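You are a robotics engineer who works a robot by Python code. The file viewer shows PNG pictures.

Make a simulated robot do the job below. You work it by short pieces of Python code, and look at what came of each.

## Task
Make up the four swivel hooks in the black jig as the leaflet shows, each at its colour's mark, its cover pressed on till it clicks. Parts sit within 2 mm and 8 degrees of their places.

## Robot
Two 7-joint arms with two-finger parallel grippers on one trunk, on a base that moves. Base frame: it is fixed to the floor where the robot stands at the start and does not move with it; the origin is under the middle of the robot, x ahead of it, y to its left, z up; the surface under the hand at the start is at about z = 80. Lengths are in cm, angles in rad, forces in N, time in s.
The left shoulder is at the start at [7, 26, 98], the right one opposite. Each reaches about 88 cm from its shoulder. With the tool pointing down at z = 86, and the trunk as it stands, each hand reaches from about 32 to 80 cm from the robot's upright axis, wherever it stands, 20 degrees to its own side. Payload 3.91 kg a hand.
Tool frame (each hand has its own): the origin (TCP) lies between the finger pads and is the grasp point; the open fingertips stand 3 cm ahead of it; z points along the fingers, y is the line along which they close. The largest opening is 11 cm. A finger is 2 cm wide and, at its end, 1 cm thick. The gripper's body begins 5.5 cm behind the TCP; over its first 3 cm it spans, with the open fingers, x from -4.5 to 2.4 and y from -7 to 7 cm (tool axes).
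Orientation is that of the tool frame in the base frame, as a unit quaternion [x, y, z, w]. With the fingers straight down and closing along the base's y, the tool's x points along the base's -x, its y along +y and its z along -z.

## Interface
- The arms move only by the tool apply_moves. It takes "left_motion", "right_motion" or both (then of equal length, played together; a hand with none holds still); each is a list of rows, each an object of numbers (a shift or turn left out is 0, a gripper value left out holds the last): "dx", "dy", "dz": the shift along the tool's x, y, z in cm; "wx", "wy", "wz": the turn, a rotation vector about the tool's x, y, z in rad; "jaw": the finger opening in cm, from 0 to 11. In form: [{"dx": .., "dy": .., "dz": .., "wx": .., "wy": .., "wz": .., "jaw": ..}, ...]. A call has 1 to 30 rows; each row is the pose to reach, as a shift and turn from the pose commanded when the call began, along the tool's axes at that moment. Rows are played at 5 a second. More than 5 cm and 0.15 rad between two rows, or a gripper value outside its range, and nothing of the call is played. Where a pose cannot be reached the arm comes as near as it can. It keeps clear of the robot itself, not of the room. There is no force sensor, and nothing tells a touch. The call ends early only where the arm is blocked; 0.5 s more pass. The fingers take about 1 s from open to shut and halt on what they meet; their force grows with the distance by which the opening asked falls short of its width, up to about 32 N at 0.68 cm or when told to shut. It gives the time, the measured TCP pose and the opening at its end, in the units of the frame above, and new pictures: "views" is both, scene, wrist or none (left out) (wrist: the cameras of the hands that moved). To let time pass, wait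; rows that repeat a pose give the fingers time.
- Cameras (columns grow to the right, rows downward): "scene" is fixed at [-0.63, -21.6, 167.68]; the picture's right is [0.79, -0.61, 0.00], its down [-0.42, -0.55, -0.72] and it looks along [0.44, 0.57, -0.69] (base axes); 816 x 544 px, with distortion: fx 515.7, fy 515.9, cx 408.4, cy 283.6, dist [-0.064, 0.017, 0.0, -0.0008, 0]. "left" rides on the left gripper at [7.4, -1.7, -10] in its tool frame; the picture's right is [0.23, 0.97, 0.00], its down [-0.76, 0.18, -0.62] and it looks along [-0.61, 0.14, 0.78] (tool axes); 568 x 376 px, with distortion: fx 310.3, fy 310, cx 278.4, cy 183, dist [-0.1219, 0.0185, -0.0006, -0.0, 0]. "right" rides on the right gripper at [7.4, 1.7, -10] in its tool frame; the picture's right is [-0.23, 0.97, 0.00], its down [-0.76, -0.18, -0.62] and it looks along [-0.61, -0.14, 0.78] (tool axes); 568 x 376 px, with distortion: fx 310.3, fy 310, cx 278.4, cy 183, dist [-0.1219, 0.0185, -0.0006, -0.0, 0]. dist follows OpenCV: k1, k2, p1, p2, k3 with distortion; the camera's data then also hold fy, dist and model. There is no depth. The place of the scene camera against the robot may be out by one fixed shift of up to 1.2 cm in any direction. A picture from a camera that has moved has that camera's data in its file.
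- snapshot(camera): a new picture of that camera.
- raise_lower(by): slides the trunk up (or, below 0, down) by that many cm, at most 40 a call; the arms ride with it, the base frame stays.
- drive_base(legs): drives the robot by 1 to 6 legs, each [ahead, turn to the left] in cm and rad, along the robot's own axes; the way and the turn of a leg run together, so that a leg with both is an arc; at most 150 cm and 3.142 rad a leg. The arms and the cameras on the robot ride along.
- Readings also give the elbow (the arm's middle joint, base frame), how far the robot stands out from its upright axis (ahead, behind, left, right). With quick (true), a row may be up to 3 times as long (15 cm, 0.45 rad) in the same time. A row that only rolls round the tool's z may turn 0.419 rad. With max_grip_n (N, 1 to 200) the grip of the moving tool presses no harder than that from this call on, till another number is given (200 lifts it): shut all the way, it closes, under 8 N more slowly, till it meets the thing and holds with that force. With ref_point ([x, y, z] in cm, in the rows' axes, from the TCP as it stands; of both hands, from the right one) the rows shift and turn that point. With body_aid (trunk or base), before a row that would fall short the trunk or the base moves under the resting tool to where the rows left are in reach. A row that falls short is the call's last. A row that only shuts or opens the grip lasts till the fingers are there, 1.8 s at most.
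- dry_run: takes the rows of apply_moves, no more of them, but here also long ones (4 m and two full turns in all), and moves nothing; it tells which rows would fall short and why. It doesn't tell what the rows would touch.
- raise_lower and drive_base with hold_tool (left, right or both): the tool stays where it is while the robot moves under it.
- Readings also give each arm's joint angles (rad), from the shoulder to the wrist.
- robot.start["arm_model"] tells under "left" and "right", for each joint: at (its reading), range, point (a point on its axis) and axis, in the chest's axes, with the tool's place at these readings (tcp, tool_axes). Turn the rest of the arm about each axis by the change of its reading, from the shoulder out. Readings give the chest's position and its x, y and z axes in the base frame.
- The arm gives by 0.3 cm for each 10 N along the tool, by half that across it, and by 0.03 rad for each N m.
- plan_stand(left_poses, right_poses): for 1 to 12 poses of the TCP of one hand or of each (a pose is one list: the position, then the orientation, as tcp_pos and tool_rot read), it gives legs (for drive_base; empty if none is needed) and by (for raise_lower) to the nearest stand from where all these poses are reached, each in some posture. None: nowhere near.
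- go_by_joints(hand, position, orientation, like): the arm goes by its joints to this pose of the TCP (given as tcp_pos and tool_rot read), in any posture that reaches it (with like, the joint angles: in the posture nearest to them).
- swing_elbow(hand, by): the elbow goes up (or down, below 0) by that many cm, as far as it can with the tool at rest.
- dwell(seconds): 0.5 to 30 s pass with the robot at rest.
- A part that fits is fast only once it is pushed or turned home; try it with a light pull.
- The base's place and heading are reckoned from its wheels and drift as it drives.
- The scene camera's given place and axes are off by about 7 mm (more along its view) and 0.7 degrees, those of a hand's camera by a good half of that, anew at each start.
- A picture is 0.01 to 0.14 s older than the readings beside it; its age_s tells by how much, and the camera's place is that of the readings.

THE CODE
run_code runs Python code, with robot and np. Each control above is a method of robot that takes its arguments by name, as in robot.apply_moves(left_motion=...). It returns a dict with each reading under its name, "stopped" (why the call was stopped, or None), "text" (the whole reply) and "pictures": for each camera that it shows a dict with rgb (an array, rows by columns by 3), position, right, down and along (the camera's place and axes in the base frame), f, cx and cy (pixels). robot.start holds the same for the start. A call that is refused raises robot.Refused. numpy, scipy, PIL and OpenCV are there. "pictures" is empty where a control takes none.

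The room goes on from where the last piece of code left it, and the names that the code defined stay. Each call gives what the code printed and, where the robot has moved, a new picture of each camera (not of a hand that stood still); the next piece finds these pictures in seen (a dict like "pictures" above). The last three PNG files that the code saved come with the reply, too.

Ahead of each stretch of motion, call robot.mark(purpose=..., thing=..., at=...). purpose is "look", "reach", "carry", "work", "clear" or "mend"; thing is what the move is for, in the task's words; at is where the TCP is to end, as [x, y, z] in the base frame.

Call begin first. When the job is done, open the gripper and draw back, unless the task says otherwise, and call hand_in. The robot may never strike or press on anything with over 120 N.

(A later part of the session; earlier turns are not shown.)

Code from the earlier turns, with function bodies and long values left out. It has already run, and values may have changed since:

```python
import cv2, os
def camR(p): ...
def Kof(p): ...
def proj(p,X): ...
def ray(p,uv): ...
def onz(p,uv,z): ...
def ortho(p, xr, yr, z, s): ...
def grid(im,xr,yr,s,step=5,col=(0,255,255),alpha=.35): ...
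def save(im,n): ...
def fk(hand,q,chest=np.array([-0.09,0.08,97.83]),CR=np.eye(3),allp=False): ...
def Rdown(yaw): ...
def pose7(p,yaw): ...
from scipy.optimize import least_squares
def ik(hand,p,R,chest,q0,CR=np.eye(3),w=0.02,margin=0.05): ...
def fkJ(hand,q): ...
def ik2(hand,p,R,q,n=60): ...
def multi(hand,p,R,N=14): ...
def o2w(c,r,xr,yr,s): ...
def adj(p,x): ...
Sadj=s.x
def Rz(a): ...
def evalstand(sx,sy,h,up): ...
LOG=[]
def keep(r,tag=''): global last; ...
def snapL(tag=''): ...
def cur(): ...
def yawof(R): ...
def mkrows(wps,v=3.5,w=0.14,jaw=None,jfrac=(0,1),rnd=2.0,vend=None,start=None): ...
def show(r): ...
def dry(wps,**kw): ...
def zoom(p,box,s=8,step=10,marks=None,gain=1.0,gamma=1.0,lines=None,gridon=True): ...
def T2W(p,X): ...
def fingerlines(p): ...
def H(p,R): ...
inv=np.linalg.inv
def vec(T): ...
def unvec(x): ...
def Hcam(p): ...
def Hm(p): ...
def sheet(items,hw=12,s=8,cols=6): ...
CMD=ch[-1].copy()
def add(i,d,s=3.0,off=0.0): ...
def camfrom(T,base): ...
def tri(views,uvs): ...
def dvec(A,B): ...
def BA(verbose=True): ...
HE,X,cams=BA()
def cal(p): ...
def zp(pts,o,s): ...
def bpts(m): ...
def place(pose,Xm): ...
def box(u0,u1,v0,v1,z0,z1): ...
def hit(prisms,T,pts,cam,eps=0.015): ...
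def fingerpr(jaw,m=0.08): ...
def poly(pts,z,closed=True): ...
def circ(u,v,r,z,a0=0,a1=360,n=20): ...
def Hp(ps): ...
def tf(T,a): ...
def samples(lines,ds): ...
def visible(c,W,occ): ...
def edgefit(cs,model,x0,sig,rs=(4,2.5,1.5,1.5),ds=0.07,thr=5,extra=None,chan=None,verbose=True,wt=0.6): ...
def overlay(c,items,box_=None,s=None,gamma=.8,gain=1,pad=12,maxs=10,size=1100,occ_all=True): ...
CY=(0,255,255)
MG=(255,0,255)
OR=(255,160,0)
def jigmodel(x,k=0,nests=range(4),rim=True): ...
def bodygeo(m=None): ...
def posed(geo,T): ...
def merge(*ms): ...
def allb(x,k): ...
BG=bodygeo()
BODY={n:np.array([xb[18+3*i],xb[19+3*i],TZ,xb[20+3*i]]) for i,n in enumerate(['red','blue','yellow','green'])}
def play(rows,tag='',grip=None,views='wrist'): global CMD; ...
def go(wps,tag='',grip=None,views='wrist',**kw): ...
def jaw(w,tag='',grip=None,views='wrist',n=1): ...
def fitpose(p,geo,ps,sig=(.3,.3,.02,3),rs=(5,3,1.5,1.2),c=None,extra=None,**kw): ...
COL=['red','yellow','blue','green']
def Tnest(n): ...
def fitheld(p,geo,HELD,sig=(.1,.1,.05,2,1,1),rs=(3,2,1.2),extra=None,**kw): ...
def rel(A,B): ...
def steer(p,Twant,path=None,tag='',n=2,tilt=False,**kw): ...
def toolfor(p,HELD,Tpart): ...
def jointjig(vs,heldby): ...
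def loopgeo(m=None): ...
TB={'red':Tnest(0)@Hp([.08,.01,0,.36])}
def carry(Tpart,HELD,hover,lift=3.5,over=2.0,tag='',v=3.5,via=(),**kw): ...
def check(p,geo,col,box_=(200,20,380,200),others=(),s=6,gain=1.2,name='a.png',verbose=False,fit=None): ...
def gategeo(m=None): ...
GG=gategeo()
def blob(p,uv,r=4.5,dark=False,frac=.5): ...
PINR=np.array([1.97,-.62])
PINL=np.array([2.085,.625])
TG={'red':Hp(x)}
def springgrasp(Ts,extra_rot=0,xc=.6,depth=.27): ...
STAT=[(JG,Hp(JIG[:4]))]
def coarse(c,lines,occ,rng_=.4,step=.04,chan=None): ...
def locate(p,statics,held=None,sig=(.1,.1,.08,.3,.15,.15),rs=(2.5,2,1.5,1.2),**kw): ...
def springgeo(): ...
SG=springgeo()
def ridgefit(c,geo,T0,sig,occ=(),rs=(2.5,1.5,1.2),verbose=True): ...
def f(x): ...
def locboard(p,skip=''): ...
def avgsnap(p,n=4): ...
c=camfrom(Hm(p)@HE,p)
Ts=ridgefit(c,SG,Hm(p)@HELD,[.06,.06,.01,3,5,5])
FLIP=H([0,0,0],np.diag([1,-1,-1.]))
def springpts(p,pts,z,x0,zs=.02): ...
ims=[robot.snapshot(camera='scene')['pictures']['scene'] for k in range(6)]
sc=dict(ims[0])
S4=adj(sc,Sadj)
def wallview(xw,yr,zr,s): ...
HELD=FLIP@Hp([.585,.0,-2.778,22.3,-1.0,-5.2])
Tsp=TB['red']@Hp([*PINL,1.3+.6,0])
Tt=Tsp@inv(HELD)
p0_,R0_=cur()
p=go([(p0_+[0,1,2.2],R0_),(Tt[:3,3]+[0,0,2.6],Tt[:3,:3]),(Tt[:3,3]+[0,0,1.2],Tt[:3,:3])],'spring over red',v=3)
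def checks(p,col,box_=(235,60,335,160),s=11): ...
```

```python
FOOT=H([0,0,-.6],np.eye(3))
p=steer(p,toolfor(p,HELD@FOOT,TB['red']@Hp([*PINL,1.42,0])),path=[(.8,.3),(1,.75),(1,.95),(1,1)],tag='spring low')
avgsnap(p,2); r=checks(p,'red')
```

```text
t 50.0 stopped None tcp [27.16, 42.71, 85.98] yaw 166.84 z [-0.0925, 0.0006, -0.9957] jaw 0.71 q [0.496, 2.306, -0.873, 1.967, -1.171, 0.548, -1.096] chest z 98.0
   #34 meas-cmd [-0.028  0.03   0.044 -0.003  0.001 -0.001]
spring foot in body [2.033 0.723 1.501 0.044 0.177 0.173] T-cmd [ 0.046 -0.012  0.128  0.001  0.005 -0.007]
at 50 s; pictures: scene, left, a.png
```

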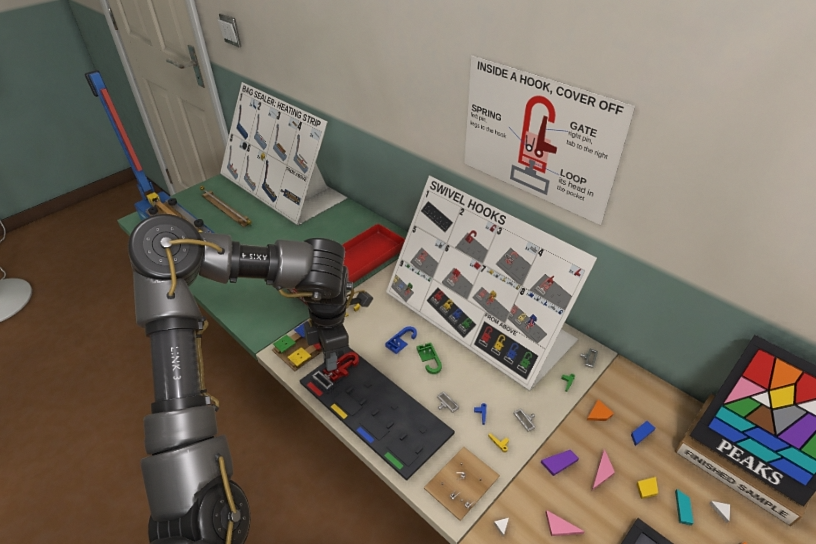

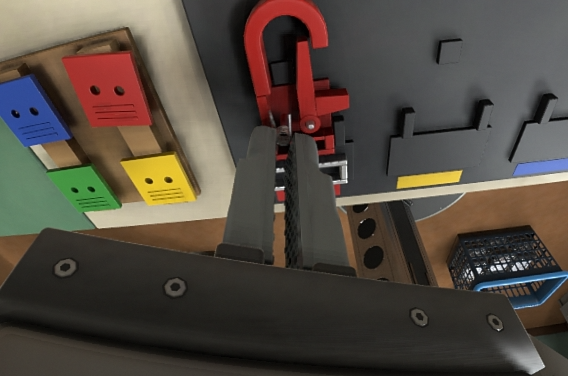

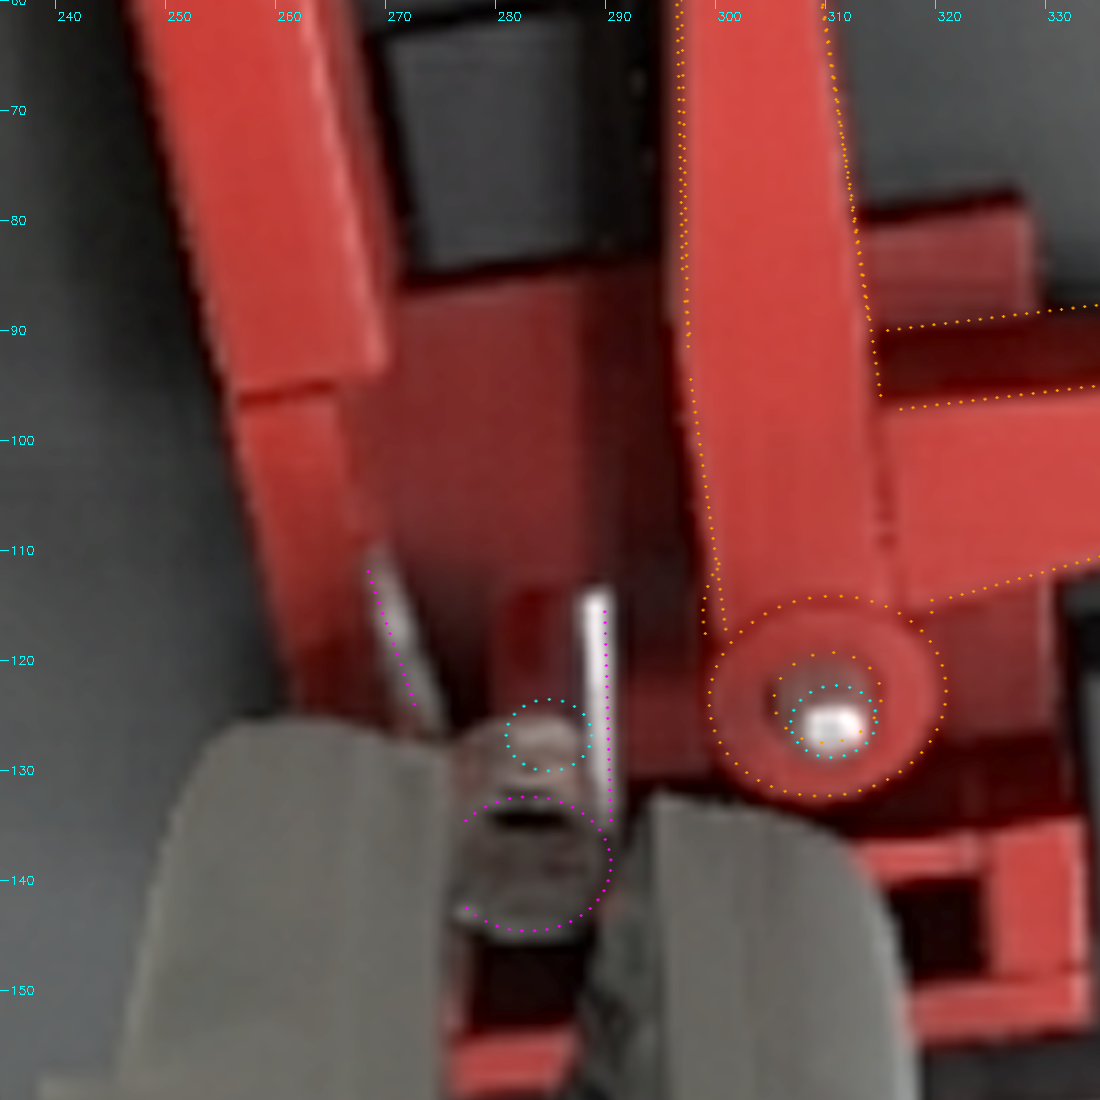

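```python
p=steer(p,toolfor(p,HELD@FOOT,TB['red']@Hp([*PINL,0.98,0])),path=[(1,.1),(1,.3),(1,.65),(1,1)],tag='spring on')
avgsnap(p,2); r=checks(p,'red')
```

```text
t 51.1 stopped None tcp [27.43, 42.69, 85.45] yaw 166.84 z [-0.0923, 0.0026, -0.9957] jaw 0.71 q [0.497, 2.293, -0.88, 1.97, -1.166, 0.534, -1.089] chest z 97.99
   #35 meas-cmd [ 0.173  0.099  0.034 -0.001  0.001  0.   ]
spring foot in body [2.043 0.617 0.844 0.139 0.116 0.27 ] T-cmd [ 0.007 -0.022 -0.008 -0.     0.006 -0.005]
at 51 s; pictures: scene, left, a.png
```

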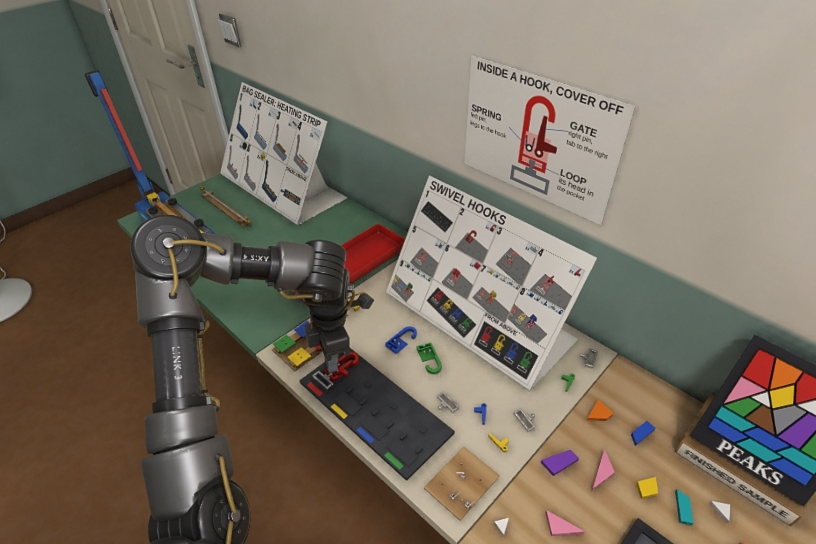

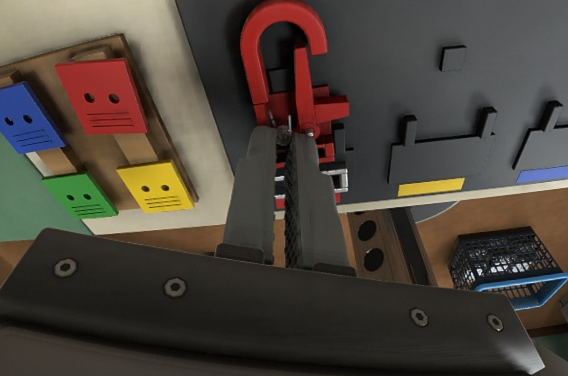

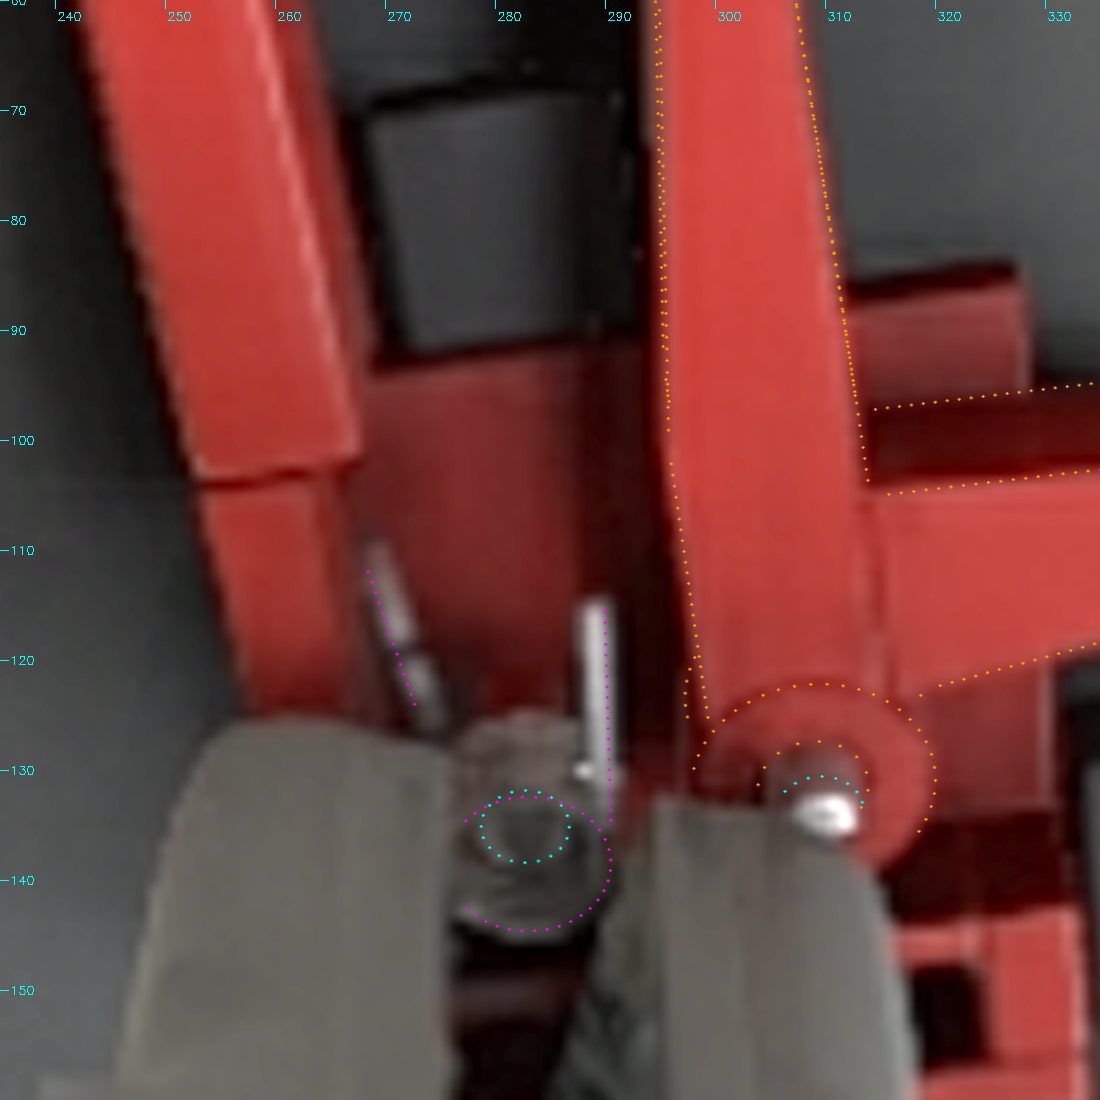

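```python
robot.mark(purpose='clear',thing='spring',at=(cur()[0]+[0,0,3]).tolist())
p=jaw(1.3,'spring released'); avgsnap(p,2)
def seated(p,col,box_=(235,70,335,160),s=11):
    T=locate(p,STAT+[(BG,TB[col]),(GG,TG[col])],verbose=False); c=cal(p)
    Ts=ridgefit(c,SG,TB[col]@Hp([*PINL,.85,0]),[.05,.05,.02,4],occ=[(BG[1],TB[col])]); print('spring top in body',rel(TB[col],Ts))
    save(overlay(c,[(*posed(SG,Ts),MG),(*posed(GG,TG[col]),OR),(*posed(BG,TB[col]),CY)],box_=box_,s=s,gain=1.3),'a.png')
seated(p,'red')
save(zoom(LOG[16],(45,0,165,150),7),'b.png')
save(zoom(LOG[19],(20,0,160,120),7),'c.png')
```

```text
t 51.7 stopped None tcp [27.45, 42.7, 85.43] yaw 166.84 z [-0.0925, 0.0006, -0.9957] jaw 1.28 q [0.497, 2.293, -0.88, 1.969, -1.166, 0.534, -1.089] chest z 98.0
   #36 meas-cmd [ 0.193  0.109  0.014 -0.003  0.001  0.   ]
ridge [-0.018 -0.012 -0.001  2.871] n 78 rms 0.21
spring top in body [2.067 0.613 0.849 2.871 0.    0.   ]
at 52 s; pictures: scene, left, a.png, b.png, c.png
```

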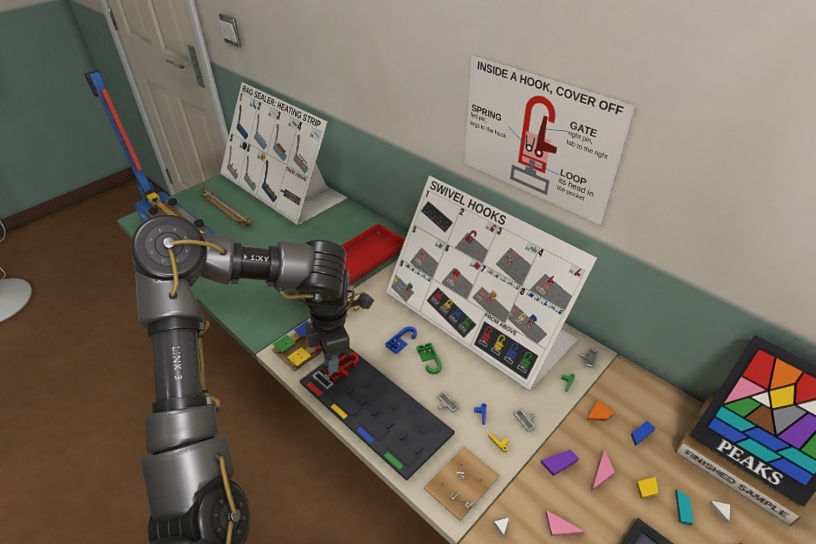

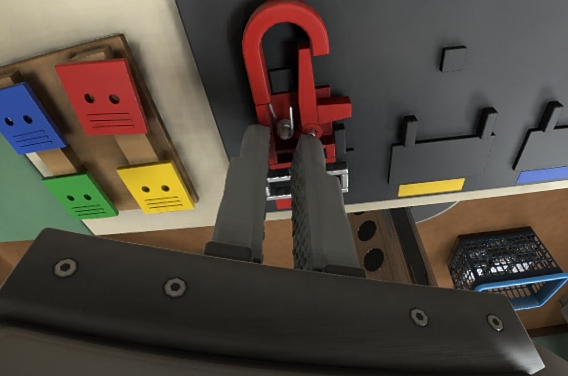

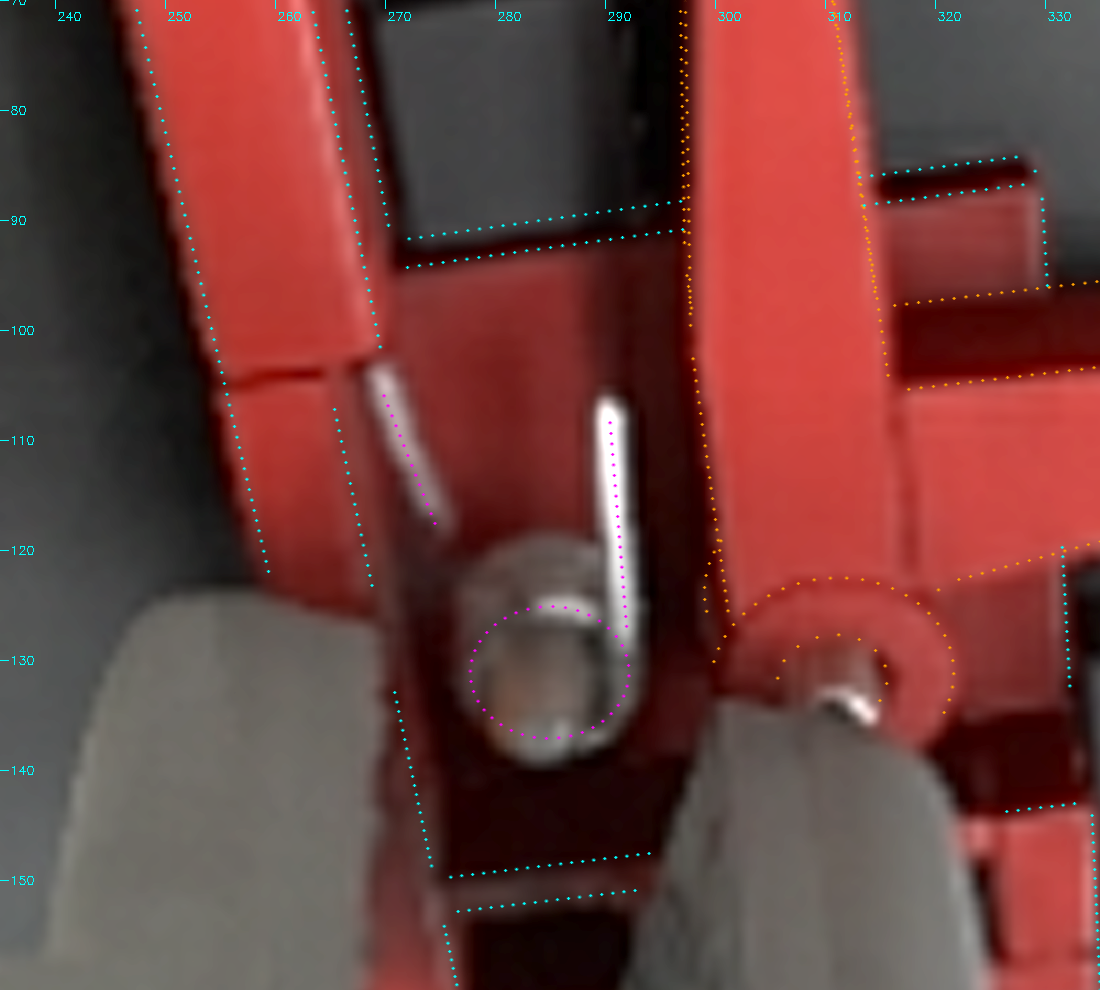

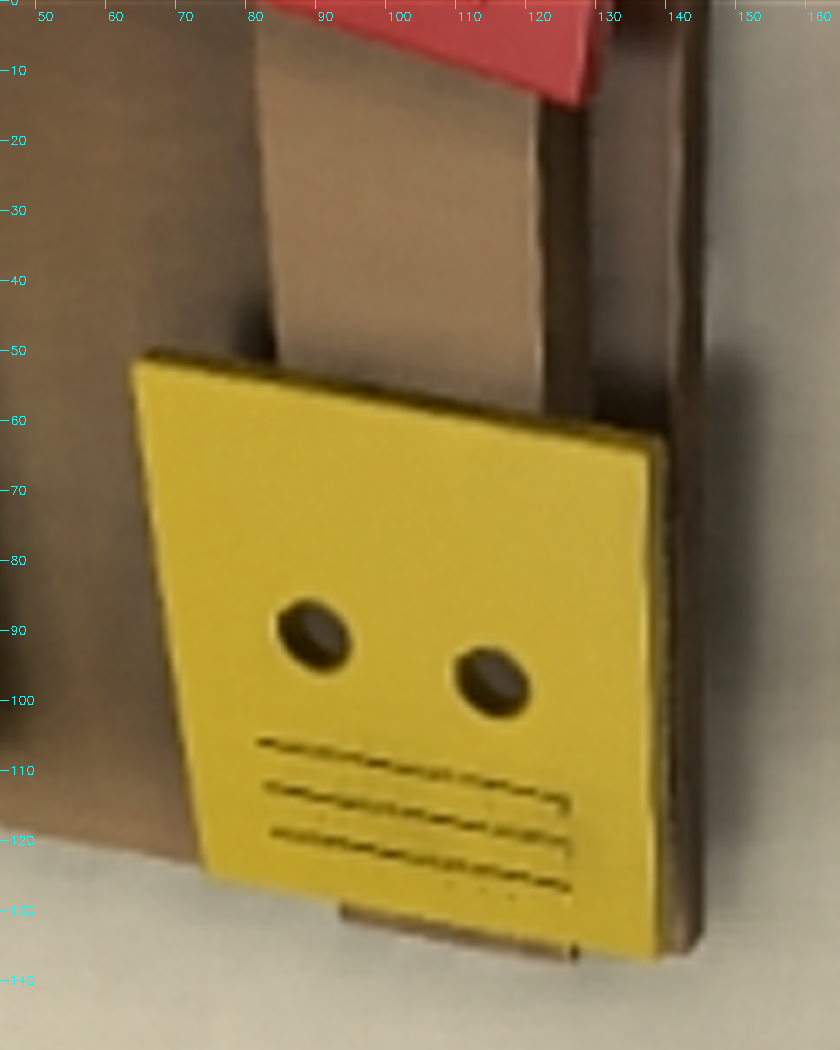

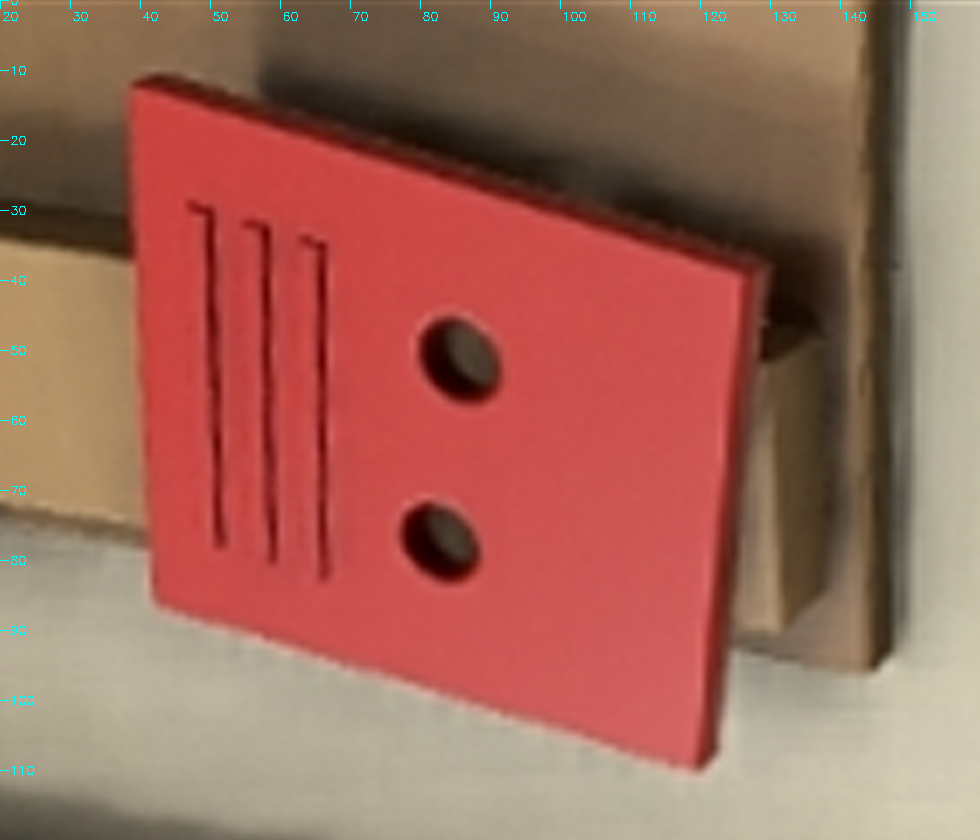

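```python
CN='W L t hr Lu Lv Ru Rv'.split(); CP=np.array([3.39,3.79,.25,.24,2.085,.625,1.97,-.62])
def covergeo(m=None):
    W,L,t,hr,Lu,Lv,Ru,Rv=CP if m is None else m; o=[(0,-W/2),(L,-W/2),(L,W/2),(0,W/2)]
    return [poly(o,t),poly(o,0),circ(Lu,Lv,hr,t,n=16),circ(Ru,Rv,hr,t,n=16)],[box(0,L,-W/2,W/2,0,t)]
c=cal(LOG[35]); COV={}
hl={'red':((89.5,98),(113,98)),'yellow':((145,189),(165,188)),'blue':((7,120),(25,119)),'green':((68,197),(87,197))}
for n,(a,b) in hl.items():
    w=onz(c,[blob(LOG[35],a,5,dark=True),blob(LOG[35],b,5,dark=True)],81.77) if a[0]>8 else np.array([X['cBL'],X['cBR']])
    d=w[0]-w[1]; ang=np.degrees(np.arctan2(d[1],d[0])-np.arctan2(1.245,.115)); o=w.mean(0)-Rz(ang)@[2.03,0,.25]; COV[n]=np.r_[o,ang]; print(n,COV[n])
vs=[16,19,33,35]; locate(LOG[19],STAT+[(BG,Hp(BODY['yellow'])),(BG,TB['red'])],verbose=False)
def allc(x,k): 
    g=covergeo(x[:8]); return merge(*[posed(g,Hp([x[9+3*i],x[10+3*i],x[8],x[11+3*i]])) for i in range(4)])
x0=np.r_[CP,81.52,np.ravel([COV[n][[0,1,3]] for n in COL])]
xc=edgefit([cal(LOG[i]) for i in vs],allc,x0,[.05]*8+[.1]+[.15,.15,4]*4,rs=(5,3,2,1.5,1.2),ds=.1)
save(overlay(c,[(*allc(xc,0),CY)],box_=(0,30,220,240),s=5),'a.png'); save(overlay(cal(LOG[19]),[(*allc(xc,0),CY)],box_=(0,0,160,130),s=6),'b.png')
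```

```text
red [27.353 50.943 81.52   0.8  ]
yellow [21.45  49.638 81.52   9.242]
blue [26.374 55.872 81.514  9.275]
green [20.618 54.993 81.52   9.406]
fit [ 3.406  3.811  0.001  0.259  2.09   0.637  1.997 -0.603 81.721 27.334 50.955  0.457 21.387 49.776  8.639 26.355 56.09   8.387 20.542 55.161  8.949] sd [0.003 0.003 0.003 0.003 0.006 0.006 0.006 0.006 0.004 0.003 0.004 0.085 0.004 0.004 0.094 0.004 0.008 0.168 0.005 0.007 0.141] n [513, 299, 1125, 1056] rms 0.29
at 52 s; pictures: a.png, b.png
```

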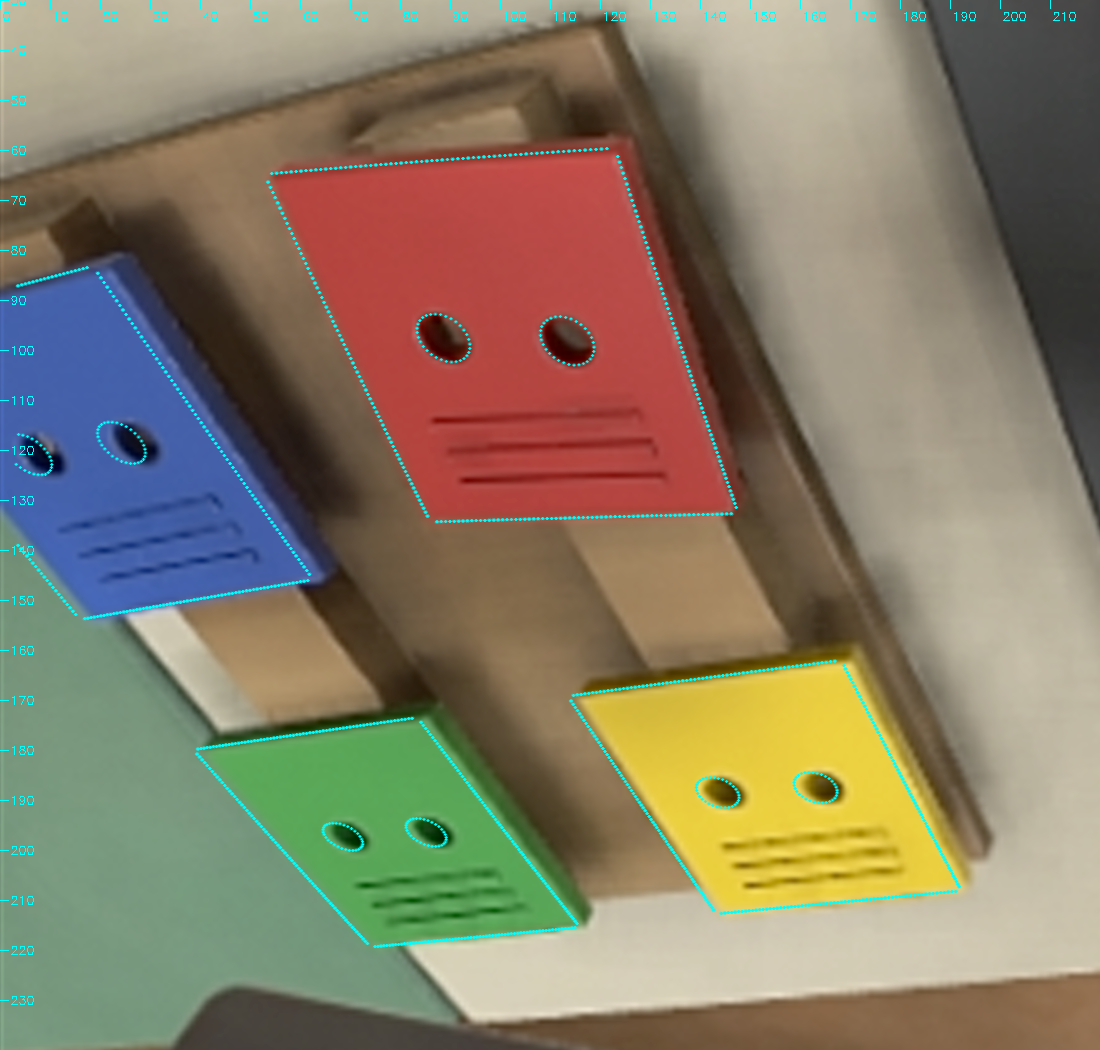

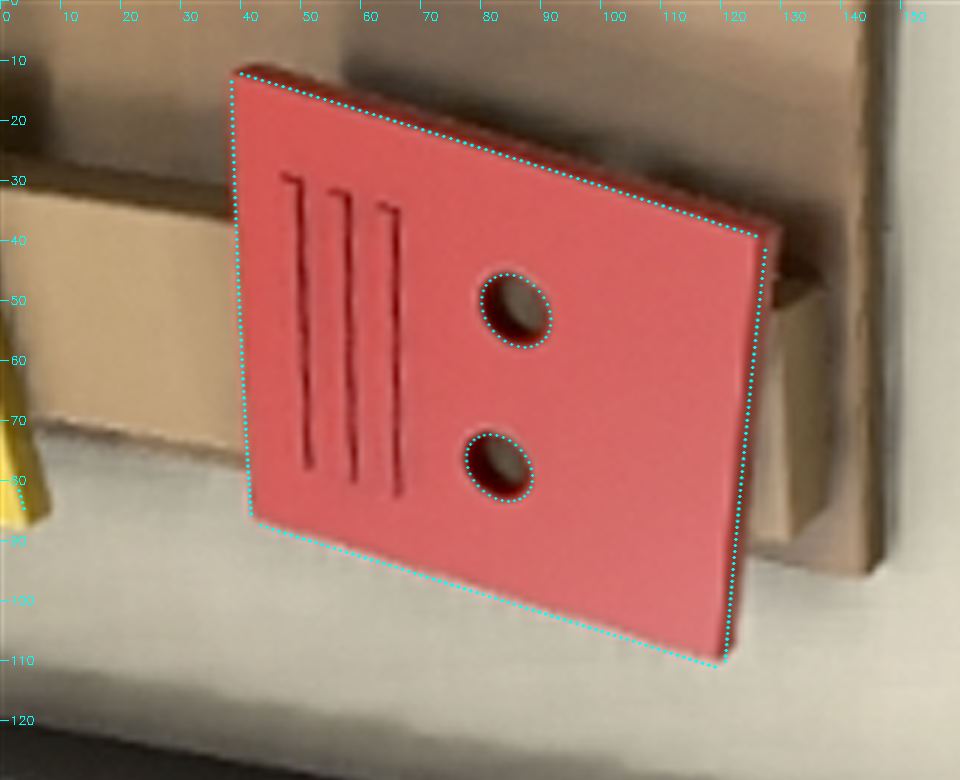

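```python
for i,top,bot,o in((16,(648,447),(667,436),(45,0)),(16,(132,364),(148,346),(45,0)),(19,(750,278),(771,265),(20,0)),(19,(130,87),(157,73),(20,0))):
    c=cal(LOG[i]); w=onz(c,[np.array(top)/7+o],81.72)[0]; ts=np.arange(0,.6,.005); e=np.linalg.norm(proj(c,w-ts[:,None]*[0,0,1])-(np.array(bot)/7+o),axis=1); print(ts[e.argmin()],e.min())
x0=xc.copy(); x0[2]=.3; x0[8]=81.42; x0[15:17]+=[-.015,-.1]
xc=edgefit([cal(LOG[i]) for i in vs],allc,x0,[.03,.03,.02]+[.03]*5+[.03]+[.1,.1,2]*4,rs=(1.5,1.2,1.0),ds=.1)
save(overlay(cal(LOG[35]),[(*allc(xc,0),CY)],box_=(0,30,220,240),s=5),'a.png')
```

```text
0.28500000000000003 0.4922141125306175
0.23500000000000001 1.2343673726915294
0.305 0.045324451411574984
0.27 0.7760041203510323
fit [ 3.414  3.799  0.305  0.26   2.089  0.636  1.995 -0.604 81.42  27.331 50.959  0.423 21.397 49.771  8.724 26.359 56.099  8.048 20.551 55.16   8.931] sd [0.004 0.004 0.005 0.003 0.006 0.006 0.006 0.006 0.006 0.004 0.004 0.104 0.005 0.005 0.112 0.006 0.01  0.203 0.006 0.007 0.162] n [397, 254, 840, 758] rms 0.28
at 52 s; pictures: a.png
```

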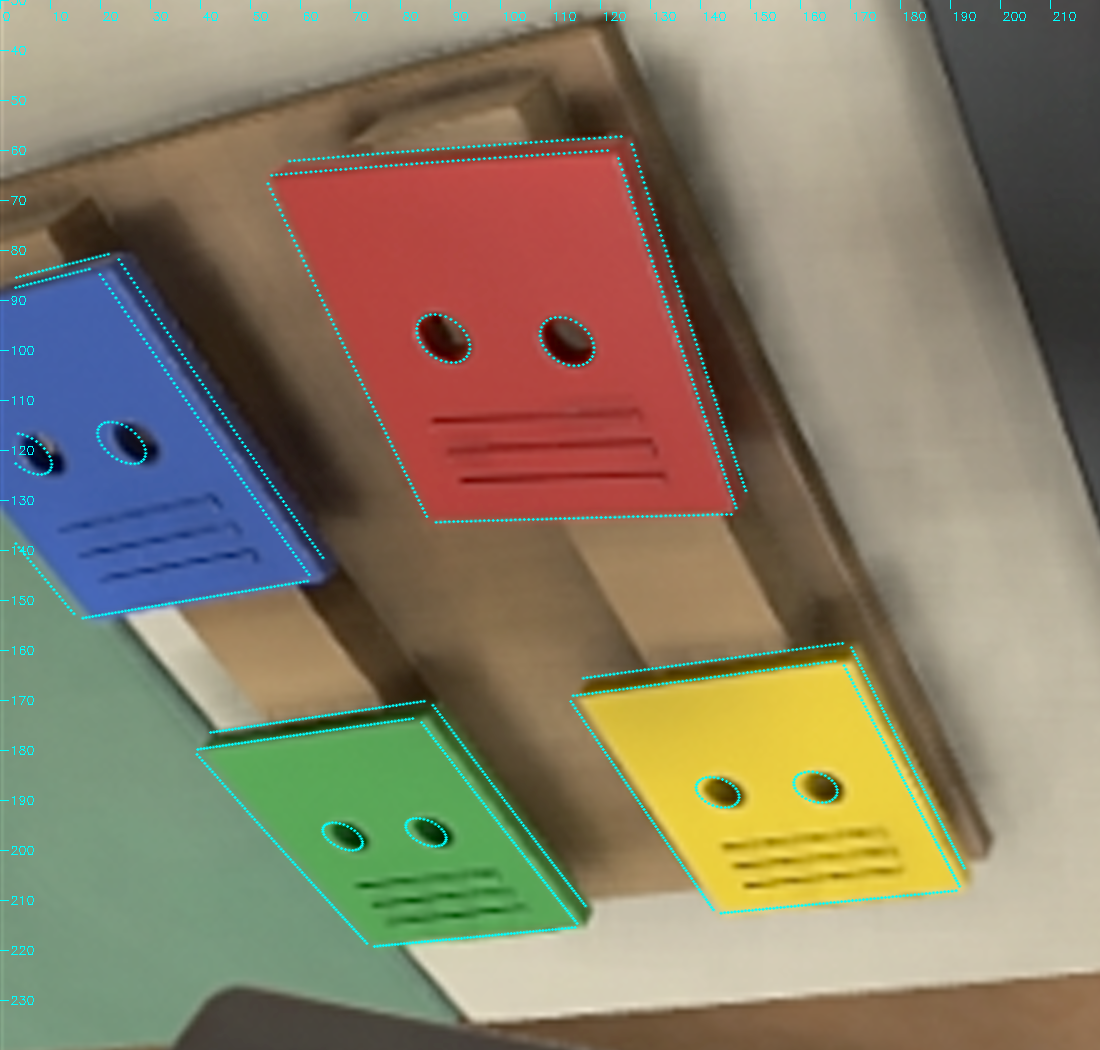

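```python
CP=np.array([3.41,3.8,.3,.26,2.09,.62,1.995,-.62]); CG=covergeo()
COV={n:np.array([xc[9+3*i],xc[10+3*i],81.42,xc[11+3*i]]) for i,n in enumerate(COL)}
def covergrasp(cv,dz=0): 
    g=place(cv,[2.1,0,0])[0]; g[2]=cv[2]+2.95+dz; return H(g,Rdown(cv[3]-180))
Tw=covergrasp(COV['red']); robot.mark(purpose='reach',thing='red cover',at=Tw[:3,3].tolist())
p0_,R0_=cur()
p=go([(p0_+[0,0,1.6],R0_),(Tw[:3,3]+[0,0,2.6],Tw[:3,:3]),(Tw[:3,3]+[0,0,1.0],Tw[:3,:3])],'above red cover',jaw=4.1,jfrac=(.3,1),v=2.2,rnd=1.2)
def stat_cov(skip=()): return [(CG,Hp(COV[n])) for n in COV if n not in skip]
T=locate(p,STAT+stat_cov()); print('T-cmd',dvec(T,CMD),'cover in tool',(inv(T)@Hp(COV['red']))[:3,3])
save(overlay(cal(p),[(*posed(g_,T_),CY) for g_,T_ in STAT+stat_cov()],box_=(100,0,568,260),s=3),'a.png')
```

```text
t 53.6 stopped None tcp [29.31, 50.91, 85.3] yaw -179.31 z [-0.004, 0.006, -1.0] jaw 4.11 q [0.572, 2.293, -1.061, 1.74, -1.127, 0.52, -1.114] chest z 97.99
   #37 meas-cmd [ 0.071  0.044 -0.087  0.003  0.005  0.005]
fit [-0.071  0.027 -0.073  0.391 -0.127  0.242] sd [0.005 0.005 0.007 0.021 0.025 0.041] n [1473] rms 0.24
T-cmd [ 0.141  0.017 -0.014  0.005  0.001 -0.002] cover in tool [-2.05  -0.054  3.953]
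at 54 s; pictures: scene, left, a.png
```

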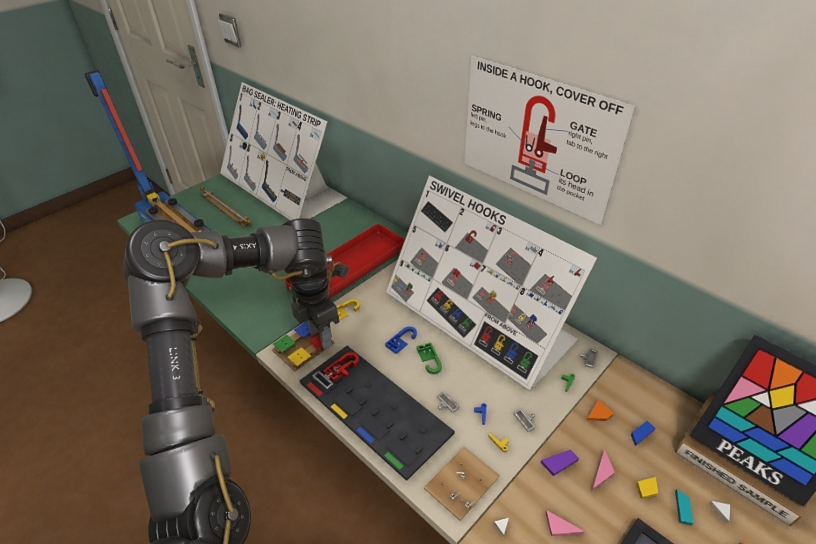

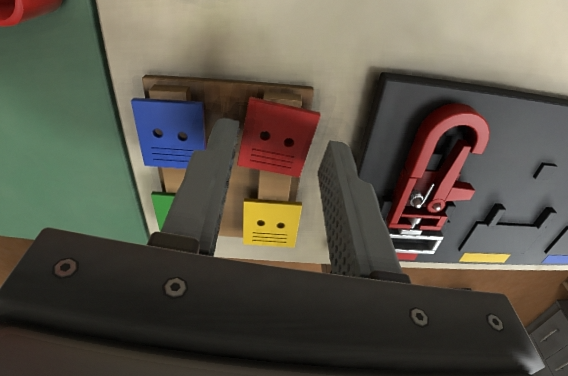

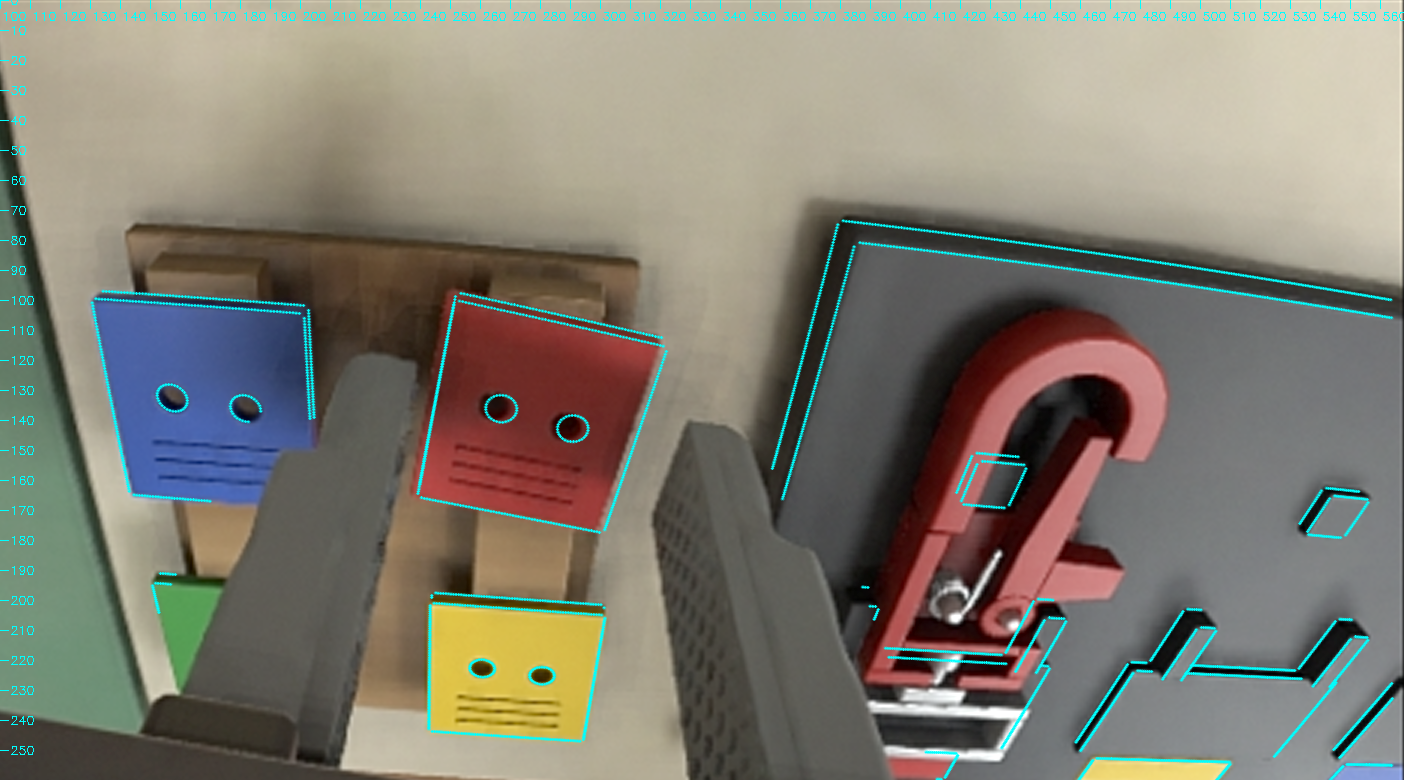

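```python
x=fitpose(p,CG,COV['red'],sig=(.2,.2,.02,3),rs=(4,2,1.2)); COV['red']=x
p=steer(p,covergrasp(x,.0),path=[(1,.4),(1,.8),(1,.96),(1,1)],tag='at red cover')
T=locate(p,STAT+stat_cov()); x=fitpose(p,CG,x,sig=(.1,.1,.02,2),rs=(2,1.2)); print('T-cmd',dvec(T,CMD),'cover in tool',(inv(T)@Hp(x))[:3,3])
save(overlay(cal(p),[(*posed(CG,Hp(x)),CY)],pad=30),'a.png')
```

```text
fit [27.355 51.096 81.45   0.284] sd [0.008 0.006 0.014 0.146] n [325] rms 0.21
t 54.6 stopped None tcp [29.38, 51.24, 84.43] yaw -179.43 z [-0.004, 0.006, -1.0] jaw 4.11 q [0.583, 2.281, -1.086, 1.738, -1.115, 0.504, -1.117] chest z 97.99
   #38 meas-cmd [0.066 0.155 0.017 0.003 0.005 0.003]
fit [-0.018  0.029 -0.054  0.306 -0.164  0.224] sd [0.005 0.003 0.007 0.02  0.022 0.041] n [1432] rms 0.23
fit [27.364 51.098 81.461  0.278] sd [0.008 0.005 0.013 0.13 ] n [325] rms 0.15
T-cmd [ 0.083  0.125  0.071  0.005  0.001 -0.002] cover in tool [-2.034  0.13   3.022]
at 55 s; pictures: scene, left, a.png
```

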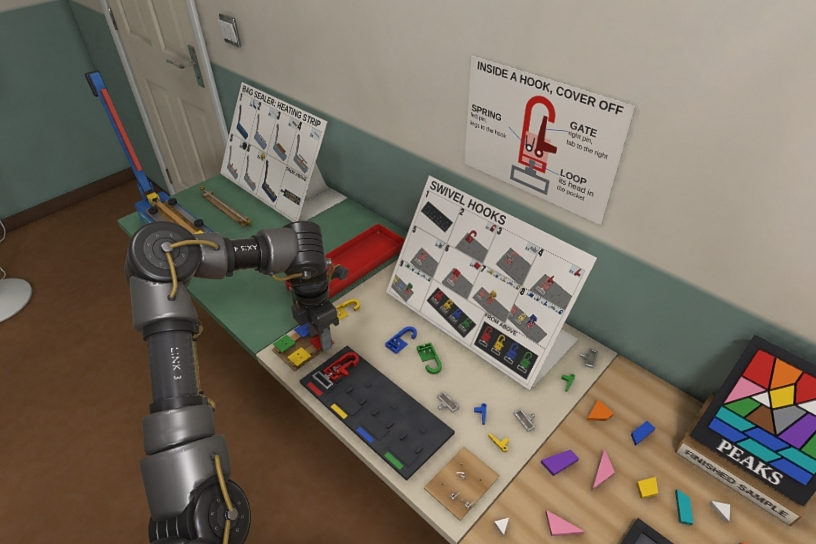

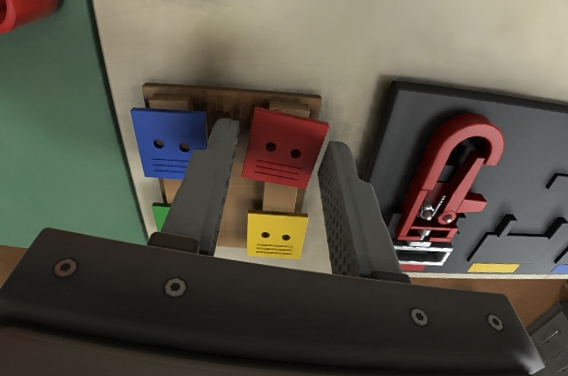

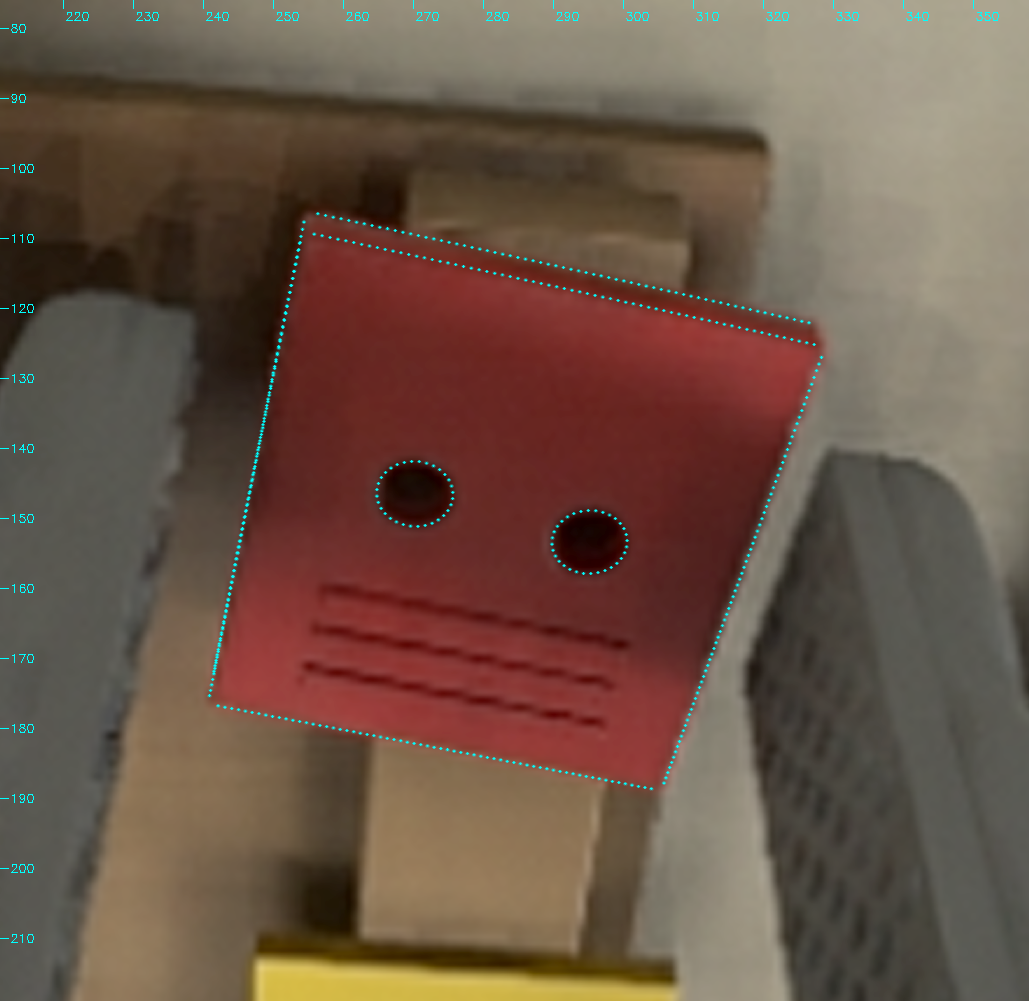

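```python
p=jaw(0,'grip red cover',grip=12)
T=locate(p,STAT+stat_cov(['red']),verbose=False); x=fitpose(p,CG,x,sig=(.15,.15,.03,2),rs=(4,2,1.2)); HELD=inv(T)@Hp(x); print('cover in tool',HELD[:3,3])
del COV['red']
Tc=TB['red']@H([0,0,1.05],np.eye(3)); robot.mark(purpose='carry',thing='red cover',at=(Tc@inv(HELD))[:3,3].tolist())
p=carry(Tc,HELD,1.3,lift=2.8,over=.8,tag='cover over red',v=2.2,rnd=1.4)
H2=fitheld(p,CG,HELD,sig=(.1,.1,.03,1,.5,.5)); print(rel(HELD,H2))
def rebody(p,col,held=None,sig=(.1,.1,.005,1)):
    ex=[(GG[1],TG[col])] if col in TG else []
    if held: ex=ex+[(held[0][1],p['T']@held[1])]
    x=fitpose(p,BG,rel(np.eye(4),TB[col])[:4],sig=sig,rs=(3,2,1.2),extra=ex,verbose=False); D=Hp(x)@inv(TB[col]); TB[col]=Hp(x)
    if col in TG: TG[col]=D@TG[col]
    print('body in nest',rel(Tnest(COL.index(col)),TB[col]))
T=locate(p,STAT,(CG,HELD)); rebody(p,'red',(CG,HELD))
r=check(p,CG,'red',box_=(210,20,380,200),others=[(GG,TG['red'])])
```

```text
t 56.1 stopped None tcp [29.45, 51.13, 84.36] yaw -179.31 z [-0.004, 0.004, -1.0] jaw 3.36 q [0.581, 2.279, -1.086, 1.733, -1.115, 0.508, -1.119] chest z 97.99
   #39 meas-cmd [ 0.136  0.045 -0.053  0.001  0.005  0.005]
fit [27.362 51.196 81.441  0.695] sd [0.011 0.007 0.018 0.15 ] n [292] rms 0.22
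cover in tool [-2.099  0.043  3.068]
t 58.0 stopped None tcp [27.65, 41.74, 86.56] yaw -171.98 z [0.0013, 0.0101, -0.9999] jaw 3.36 q [0.581, 2.313, -0.853, 2.037, -1.178, 0.468, -0.665] chest z 97.99
   #40 meas-cmd [ 0.135 -0.071 -0.049  0.002  0.002 -0.001]
fit [-0.001 -0.004  0.001  0.063 -0.476  0.32 ] sd [0.017 0.007 0.021 0.172 0.339 0.303] n [274] rms 0.22
[-0.001 -0.004  0.001  0.062 -0.476  0.32 ]
fit [ 0.034 -0.061 -0.122  0.28  -0.273  0.047] sd [0.006 0.004 0.007 0.02  0.024 0.044] n [1441] rms 0.19
body in nest [ 0.075  0.087  0.001 -0.587  0.     0.   ]
held in body [-0.098 -0.059  2.461 -0.107  0.332 -0.262] T-cmd [ 0.101 -0.01   0.073  0.007  0.002 -0.005]
at 58 s; pictures: scene, left, a.png
```

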